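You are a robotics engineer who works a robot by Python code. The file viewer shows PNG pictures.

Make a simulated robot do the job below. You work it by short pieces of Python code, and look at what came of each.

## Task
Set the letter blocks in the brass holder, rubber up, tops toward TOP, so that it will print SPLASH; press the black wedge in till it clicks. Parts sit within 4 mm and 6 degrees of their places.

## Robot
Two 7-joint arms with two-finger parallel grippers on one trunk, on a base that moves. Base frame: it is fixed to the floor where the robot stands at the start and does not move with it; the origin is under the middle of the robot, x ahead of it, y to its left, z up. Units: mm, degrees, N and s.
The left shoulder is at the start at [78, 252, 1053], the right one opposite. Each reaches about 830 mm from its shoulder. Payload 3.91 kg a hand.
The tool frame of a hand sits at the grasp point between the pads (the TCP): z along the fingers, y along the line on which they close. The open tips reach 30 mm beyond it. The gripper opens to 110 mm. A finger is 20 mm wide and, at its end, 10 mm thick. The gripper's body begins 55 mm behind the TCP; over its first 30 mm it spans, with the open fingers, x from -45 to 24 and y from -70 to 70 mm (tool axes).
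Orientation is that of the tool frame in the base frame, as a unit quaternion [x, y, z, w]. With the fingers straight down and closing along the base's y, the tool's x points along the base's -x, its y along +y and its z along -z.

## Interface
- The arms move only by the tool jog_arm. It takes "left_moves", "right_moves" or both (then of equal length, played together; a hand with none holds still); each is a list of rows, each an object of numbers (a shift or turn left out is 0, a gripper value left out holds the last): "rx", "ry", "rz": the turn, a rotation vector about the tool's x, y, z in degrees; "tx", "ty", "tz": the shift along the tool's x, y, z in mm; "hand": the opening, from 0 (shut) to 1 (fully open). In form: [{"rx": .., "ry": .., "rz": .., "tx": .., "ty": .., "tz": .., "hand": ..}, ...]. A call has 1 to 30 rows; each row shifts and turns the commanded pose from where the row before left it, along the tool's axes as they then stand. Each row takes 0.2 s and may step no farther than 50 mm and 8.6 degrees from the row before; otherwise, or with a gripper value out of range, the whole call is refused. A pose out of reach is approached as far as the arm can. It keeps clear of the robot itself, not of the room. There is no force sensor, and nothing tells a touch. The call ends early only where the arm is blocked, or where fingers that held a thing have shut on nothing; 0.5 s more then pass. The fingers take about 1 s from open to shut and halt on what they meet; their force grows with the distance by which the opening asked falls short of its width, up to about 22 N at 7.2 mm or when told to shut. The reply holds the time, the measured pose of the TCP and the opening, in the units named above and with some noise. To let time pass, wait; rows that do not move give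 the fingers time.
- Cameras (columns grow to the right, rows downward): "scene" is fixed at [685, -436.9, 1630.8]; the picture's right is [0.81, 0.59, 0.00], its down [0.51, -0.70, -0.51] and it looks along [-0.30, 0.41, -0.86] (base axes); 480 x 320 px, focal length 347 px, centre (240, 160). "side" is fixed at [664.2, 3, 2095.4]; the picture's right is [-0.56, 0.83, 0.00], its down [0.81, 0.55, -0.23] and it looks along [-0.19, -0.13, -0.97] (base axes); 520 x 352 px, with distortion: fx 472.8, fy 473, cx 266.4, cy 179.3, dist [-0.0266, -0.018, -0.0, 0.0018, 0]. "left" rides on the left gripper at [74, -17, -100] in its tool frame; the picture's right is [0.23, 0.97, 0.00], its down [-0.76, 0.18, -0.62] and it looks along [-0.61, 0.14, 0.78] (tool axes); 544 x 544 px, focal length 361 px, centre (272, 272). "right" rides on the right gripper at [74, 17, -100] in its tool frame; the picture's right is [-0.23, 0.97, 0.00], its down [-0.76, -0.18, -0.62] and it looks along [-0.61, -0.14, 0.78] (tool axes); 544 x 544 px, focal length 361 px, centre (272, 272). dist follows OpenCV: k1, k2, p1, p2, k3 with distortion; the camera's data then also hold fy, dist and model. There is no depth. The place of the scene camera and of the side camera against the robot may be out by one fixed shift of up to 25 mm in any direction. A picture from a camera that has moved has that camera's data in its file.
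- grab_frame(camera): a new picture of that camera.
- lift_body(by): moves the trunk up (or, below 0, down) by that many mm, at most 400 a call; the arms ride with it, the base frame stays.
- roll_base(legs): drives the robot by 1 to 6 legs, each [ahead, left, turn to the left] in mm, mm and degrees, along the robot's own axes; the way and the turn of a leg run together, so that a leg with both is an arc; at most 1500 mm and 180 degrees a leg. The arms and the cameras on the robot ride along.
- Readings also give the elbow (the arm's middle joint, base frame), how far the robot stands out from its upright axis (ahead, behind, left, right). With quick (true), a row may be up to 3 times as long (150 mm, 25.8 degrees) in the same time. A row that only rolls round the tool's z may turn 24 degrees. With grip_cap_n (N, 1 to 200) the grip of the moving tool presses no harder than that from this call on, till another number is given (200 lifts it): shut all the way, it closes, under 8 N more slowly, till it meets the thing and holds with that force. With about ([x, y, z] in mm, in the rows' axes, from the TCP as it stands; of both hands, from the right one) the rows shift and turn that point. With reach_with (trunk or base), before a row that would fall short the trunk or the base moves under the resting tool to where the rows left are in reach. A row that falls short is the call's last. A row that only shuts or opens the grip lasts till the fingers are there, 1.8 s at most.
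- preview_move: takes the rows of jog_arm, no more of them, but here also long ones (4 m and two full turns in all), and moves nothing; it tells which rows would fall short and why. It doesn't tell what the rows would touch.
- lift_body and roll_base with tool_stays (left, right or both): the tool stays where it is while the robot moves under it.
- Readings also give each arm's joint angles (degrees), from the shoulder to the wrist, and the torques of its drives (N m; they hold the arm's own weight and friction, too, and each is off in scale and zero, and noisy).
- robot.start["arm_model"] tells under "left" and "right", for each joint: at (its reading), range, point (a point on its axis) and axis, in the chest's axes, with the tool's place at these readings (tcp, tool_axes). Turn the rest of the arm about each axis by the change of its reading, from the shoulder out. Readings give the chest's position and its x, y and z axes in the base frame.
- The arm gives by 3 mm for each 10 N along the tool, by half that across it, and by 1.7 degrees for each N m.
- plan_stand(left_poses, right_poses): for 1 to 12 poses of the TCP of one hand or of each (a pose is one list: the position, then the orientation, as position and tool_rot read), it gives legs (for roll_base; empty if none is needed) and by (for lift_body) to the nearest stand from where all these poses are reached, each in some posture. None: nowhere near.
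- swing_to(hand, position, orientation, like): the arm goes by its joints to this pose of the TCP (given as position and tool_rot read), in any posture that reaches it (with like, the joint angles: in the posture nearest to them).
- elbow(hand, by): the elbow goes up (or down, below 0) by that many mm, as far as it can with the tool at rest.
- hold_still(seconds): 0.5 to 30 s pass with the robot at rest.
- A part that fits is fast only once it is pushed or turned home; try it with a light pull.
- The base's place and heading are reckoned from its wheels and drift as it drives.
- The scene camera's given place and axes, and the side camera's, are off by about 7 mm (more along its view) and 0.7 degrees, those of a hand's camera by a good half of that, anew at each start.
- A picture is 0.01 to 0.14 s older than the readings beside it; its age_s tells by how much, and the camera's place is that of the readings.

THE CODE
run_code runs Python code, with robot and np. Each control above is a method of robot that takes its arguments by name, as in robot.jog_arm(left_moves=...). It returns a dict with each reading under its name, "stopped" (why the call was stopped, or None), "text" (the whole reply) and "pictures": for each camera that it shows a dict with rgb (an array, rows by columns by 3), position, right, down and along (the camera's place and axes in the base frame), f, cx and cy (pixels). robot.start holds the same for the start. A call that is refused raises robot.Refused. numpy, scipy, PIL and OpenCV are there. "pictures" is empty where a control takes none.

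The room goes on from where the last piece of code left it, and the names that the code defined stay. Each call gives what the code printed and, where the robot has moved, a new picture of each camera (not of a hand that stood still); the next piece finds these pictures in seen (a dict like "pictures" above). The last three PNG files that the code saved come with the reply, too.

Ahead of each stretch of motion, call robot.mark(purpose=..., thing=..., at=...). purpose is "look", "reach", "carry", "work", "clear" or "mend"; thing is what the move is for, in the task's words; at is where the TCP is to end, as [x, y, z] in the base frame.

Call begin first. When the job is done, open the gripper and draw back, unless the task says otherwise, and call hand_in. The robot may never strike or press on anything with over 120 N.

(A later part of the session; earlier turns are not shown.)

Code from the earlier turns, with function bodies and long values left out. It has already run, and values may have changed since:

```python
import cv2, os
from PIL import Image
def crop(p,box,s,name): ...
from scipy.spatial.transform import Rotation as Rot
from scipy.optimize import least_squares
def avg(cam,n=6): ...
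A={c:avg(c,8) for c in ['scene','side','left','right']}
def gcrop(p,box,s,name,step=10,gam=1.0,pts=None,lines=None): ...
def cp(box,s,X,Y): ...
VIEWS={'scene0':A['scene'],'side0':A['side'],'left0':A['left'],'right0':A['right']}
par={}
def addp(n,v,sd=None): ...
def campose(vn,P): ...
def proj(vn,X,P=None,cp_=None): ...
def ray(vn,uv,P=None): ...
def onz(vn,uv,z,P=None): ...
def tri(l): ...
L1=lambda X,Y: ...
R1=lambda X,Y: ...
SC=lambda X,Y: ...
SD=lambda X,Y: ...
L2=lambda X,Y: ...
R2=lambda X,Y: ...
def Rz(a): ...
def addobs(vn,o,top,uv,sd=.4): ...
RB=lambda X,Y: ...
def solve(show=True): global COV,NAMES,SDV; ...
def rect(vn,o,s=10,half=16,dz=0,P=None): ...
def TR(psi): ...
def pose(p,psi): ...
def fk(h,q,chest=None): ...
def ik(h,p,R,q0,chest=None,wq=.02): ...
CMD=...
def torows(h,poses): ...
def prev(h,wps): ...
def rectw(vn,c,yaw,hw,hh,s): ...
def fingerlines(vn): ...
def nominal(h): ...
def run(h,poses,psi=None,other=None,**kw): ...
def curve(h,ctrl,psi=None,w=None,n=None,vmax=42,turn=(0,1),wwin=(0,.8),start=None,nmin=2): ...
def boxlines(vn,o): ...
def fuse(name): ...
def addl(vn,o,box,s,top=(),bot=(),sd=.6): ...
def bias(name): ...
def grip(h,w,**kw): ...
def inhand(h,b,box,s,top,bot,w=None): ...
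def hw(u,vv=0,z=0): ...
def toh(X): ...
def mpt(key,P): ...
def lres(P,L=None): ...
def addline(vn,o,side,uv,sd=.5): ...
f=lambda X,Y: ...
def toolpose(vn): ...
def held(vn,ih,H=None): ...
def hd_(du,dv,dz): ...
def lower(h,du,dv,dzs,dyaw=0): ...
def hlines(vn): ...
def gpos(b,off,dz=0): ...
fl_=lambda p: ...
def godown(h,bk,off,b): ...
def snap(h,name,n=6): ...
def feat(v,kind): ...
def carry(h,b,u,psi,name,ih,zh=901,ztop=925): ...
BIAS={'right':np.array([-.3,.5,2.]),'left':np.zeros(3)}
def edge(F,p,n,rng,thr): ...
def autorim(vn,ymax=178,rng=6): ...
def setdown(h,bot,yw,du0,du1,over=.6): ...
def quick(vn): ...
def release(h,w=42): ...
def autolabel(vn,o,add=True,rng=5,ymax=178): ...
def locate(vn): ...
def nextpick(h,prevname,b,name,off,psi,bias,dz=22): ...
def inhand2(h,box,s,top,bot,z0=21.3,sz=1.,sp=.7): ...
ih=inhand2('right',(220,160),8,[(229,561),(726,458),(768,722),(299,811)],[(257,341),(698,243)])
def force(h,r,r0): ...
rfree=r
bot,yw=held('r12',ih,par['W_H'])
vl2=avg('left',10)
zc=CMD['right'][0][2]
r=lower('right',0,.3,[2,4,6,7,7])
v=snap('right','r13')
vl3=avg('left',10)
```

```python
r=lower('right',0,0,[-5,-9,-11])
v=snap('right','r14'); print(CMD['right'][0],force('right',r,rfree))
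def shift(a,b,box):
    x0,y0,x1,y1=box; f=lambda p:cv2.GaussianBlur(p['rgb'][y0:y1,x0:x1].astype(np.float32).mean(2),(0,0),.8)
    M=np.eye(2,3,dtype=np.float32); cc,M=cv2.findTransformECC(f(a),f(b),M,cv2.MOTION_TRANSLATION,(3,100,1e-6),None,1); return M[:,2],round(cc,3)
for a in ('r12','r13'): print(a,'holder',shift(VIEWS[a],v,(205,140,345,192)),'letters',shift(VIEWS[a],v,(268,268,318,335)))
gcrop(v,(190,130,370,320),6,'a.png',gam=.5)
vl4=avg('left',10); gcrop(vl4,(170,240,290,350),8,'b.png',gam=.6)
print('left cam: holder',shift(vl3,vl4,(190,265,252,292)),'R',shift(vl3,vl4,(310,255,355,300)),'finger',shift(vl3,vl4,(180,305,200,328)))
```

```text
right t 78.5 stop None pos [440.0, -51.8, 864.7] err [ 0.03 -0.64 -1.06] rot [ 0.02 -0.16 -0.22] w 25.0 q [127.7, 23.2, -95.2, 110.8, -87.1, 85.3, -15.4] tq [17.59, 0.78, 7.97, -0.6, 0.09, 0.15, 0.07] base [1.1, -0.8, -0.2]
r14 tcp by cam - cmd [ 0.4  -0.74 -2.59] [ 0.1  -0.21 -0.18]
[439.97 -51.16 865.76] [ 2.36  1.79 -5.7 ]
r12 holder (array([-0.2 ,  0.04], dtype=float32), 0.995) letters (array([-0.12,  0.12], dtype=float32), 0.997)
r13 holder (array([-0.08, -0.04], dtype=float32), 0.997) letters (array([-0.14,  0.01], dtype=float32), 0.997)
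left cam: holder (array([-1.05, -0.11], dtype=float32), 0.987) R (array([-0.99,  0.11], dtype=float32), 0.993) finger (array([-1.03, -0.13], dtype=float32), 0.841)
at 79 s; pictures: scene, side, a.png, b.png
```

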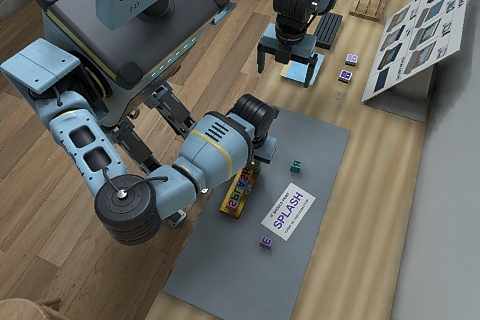

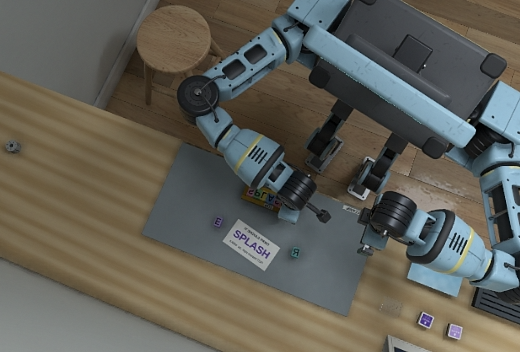

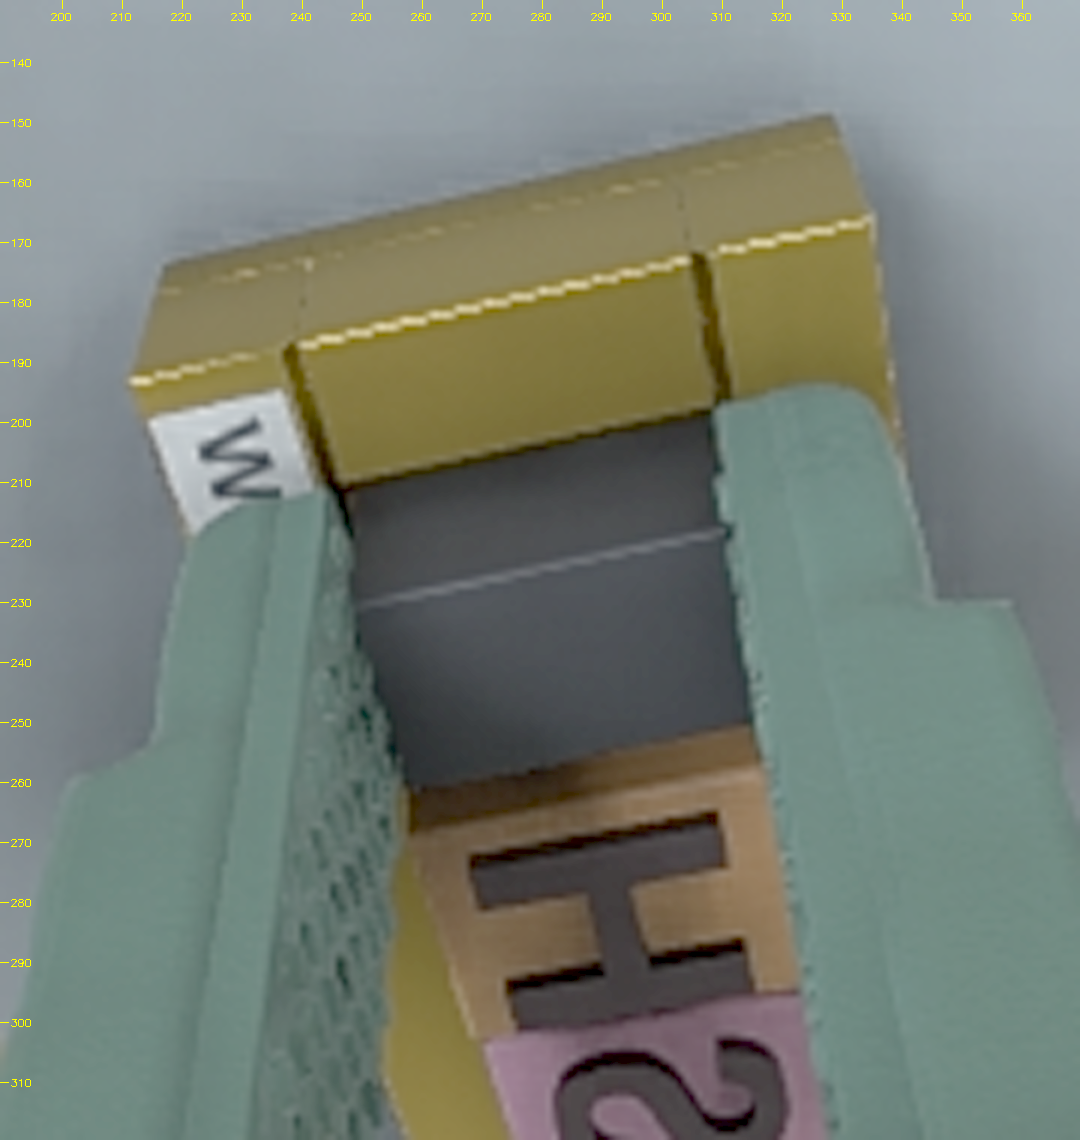

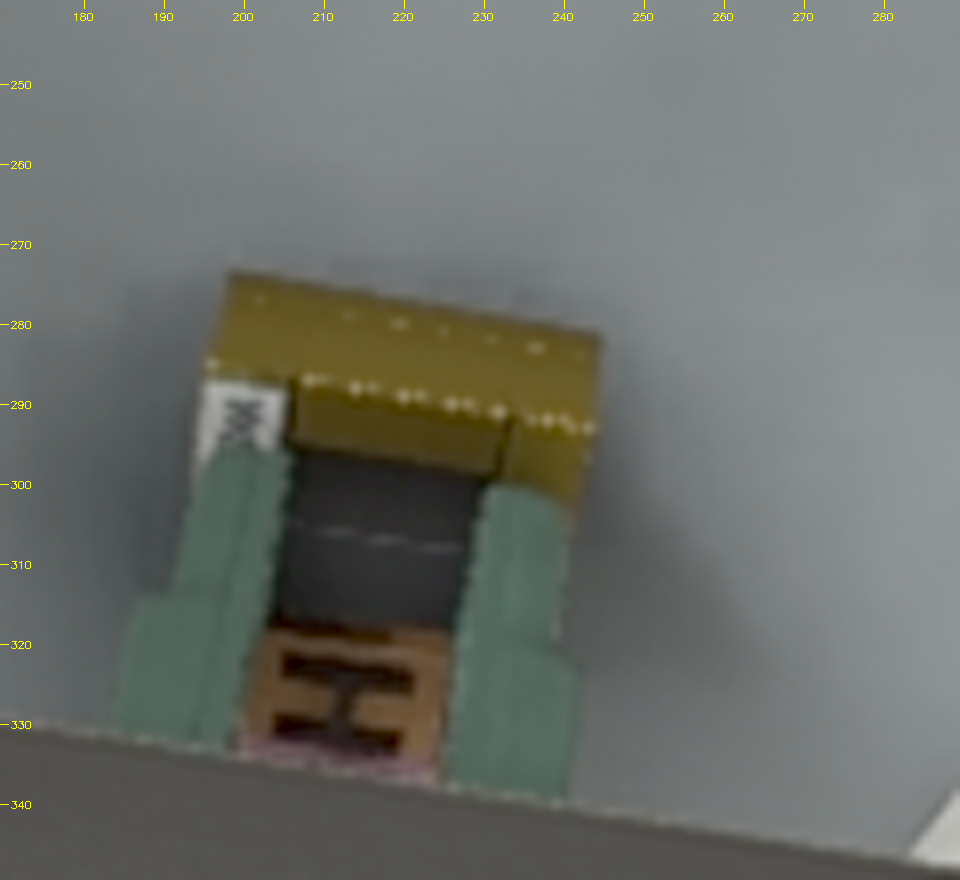

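```python
park=hw(32,0,960)
robot.mark(purpose='clear',thing='black wedge',at=fl_(park))
p0=CMD['right'][0]+[0,0,-2.8]; R=CMD['right'][1]
ps=[(p0,R,None),(p0,R,42),(p0+[0,0,8],R,42),(p0+[0,0,24],R,50)]
ps+=curve('right',[p0+[0,0,60],park],w=110,start=(p0+[0,0,24],CMD['right'][2],50))
r=run('right',ps)
v=snap('right','r15',10); autolabel('r15','G',ymax=400); autolabel('r15','T',ymax=400); autorim('r15',ymax=330); locate('r15')
gcrop(v,(210,10,370,330),4,'a.png',gam=.6,lines=hlines('r15'))
im=rectw('r15',hw(0,0,par['zm']+par['fl']+par['bH']),par['hyaw'],85,32,8)
im=(255*(im/255.)**.7).astype(np.uint8).copy()
for u in range(-80,81,10):
    X=int((85-u)*8); cv2.line(im,(X,0),(X,12),(255,0,0),1); cv2.putText(im,str(u),(X-12,26),0,.45,(255,0,0),1)
Image.fromarray(np.vstack([im,im[:,::-1]])).save('b.png')
sd1=avg('side',6)
Image.fromarray(np.hstack([A['side']['rgb'][130:352,130:520],sd1['rgb'][130:352,130:520]])).resize((1560,444),Image.BICUBIC).save('c.png')
```

```text
right t 80.8 stop None pos [447.1, -78.8, 963.3] err [0.3  0.01 3.3 ] rot [-0.25  0.05 -0.15] w 109.9 q [136.0, 27.4, -88.1, 109.2, -76.1, 93.7, -20.2] tq [16.43, -0.01, 6.56, -2.68, 0.07, 0.06, 0.07] base [1.1, -0.8, -0.2]
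r15 tcp by cam - cmd [ 1.27 -0.26  1.77] [-0.05  0.11 -0.13]
r15 G 12 [ 0.2  0.2  0.2  0.5  0.5  0.5 -0.7 -0.4 -0.2  0.   0.   0. ]
r15 T 12 [ 0.   4.2 -0.   0.2  0.2  0.2 -0.5 -0.5 -0.4 -0.2 -0.2 -0.3]
r15 rim 29 [0.3 0.2 0.3 0.2 0.2 0.  0.5 0.  0.3 0.3 0.2 0.5 0.3 0.2 0.5 0.3 0.5 0.3 0.3 0.3 0.5 0.3 0.5 0.3 0.5 0.3 0.3 0.3 0.3]
r15 [-0.16  0.05 -0.04  0.01 -0.02 -0.  ] rms 0.86
r15 [-0.14  0.07  0.02  0.01 -0.02 -0.01] rms 0.22
at 81 s; pictures: scene, right, side, a.png, b.png, c.png
```

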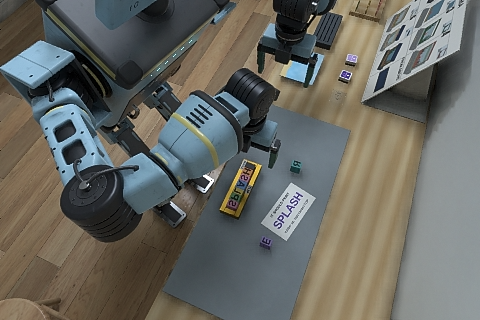

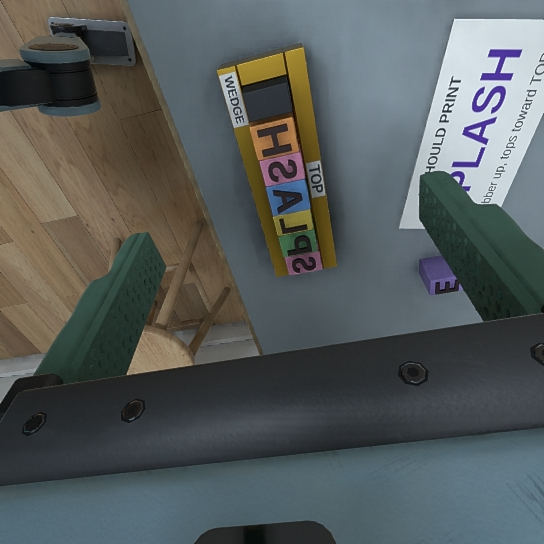

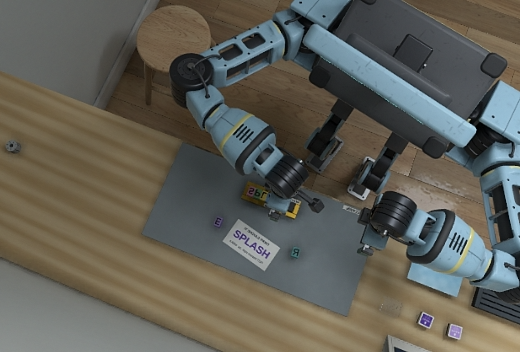

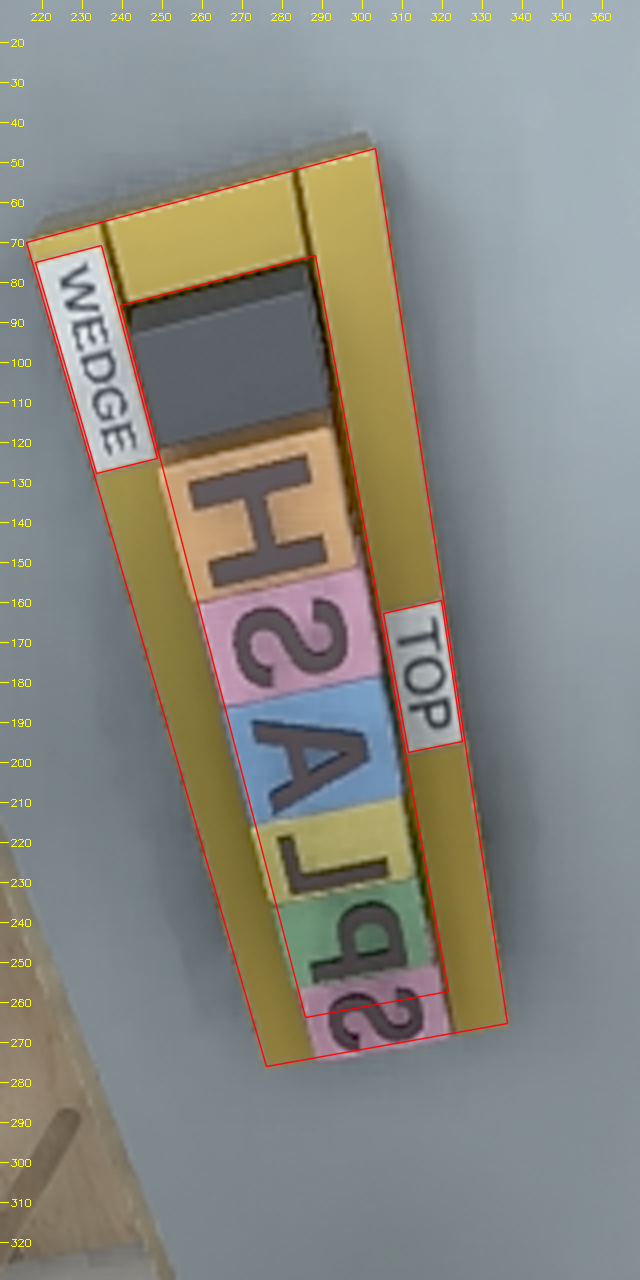

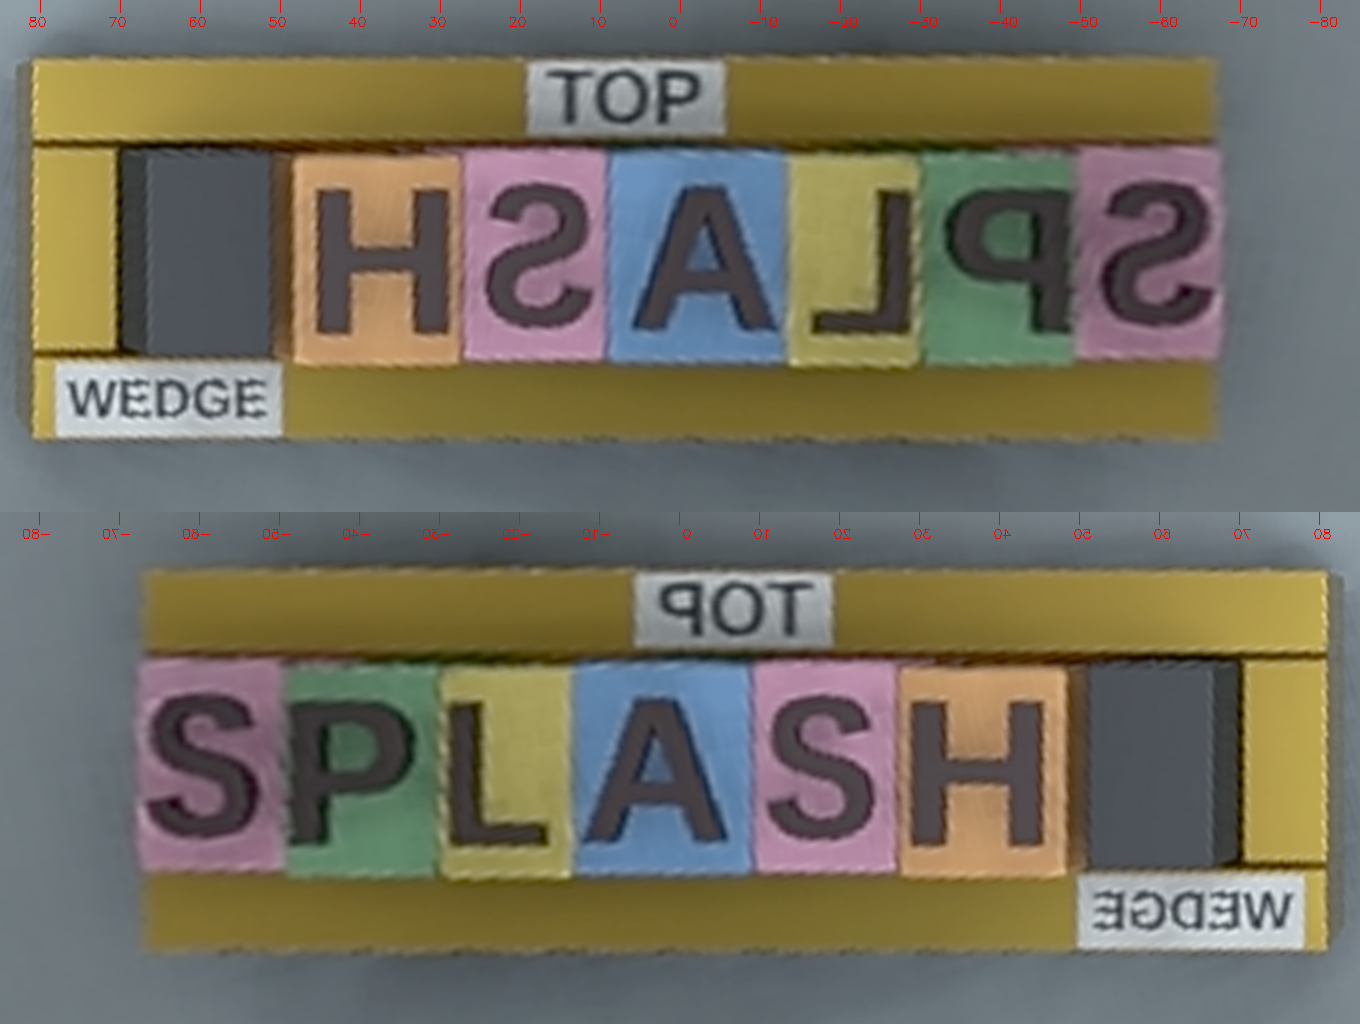

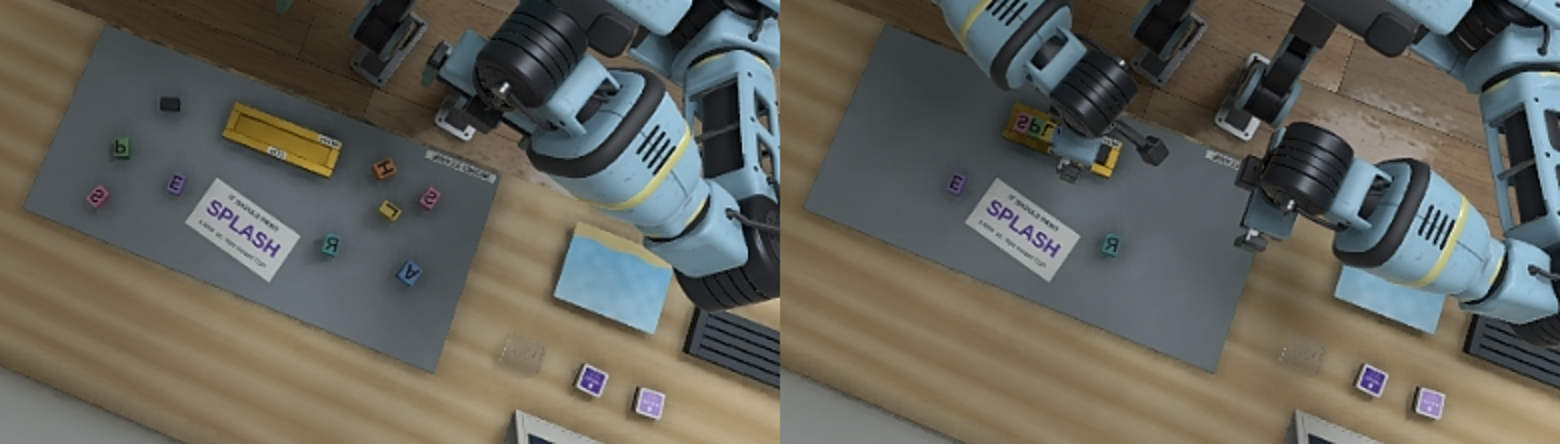

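Request:
hand_in()

```text
Handed in.
```

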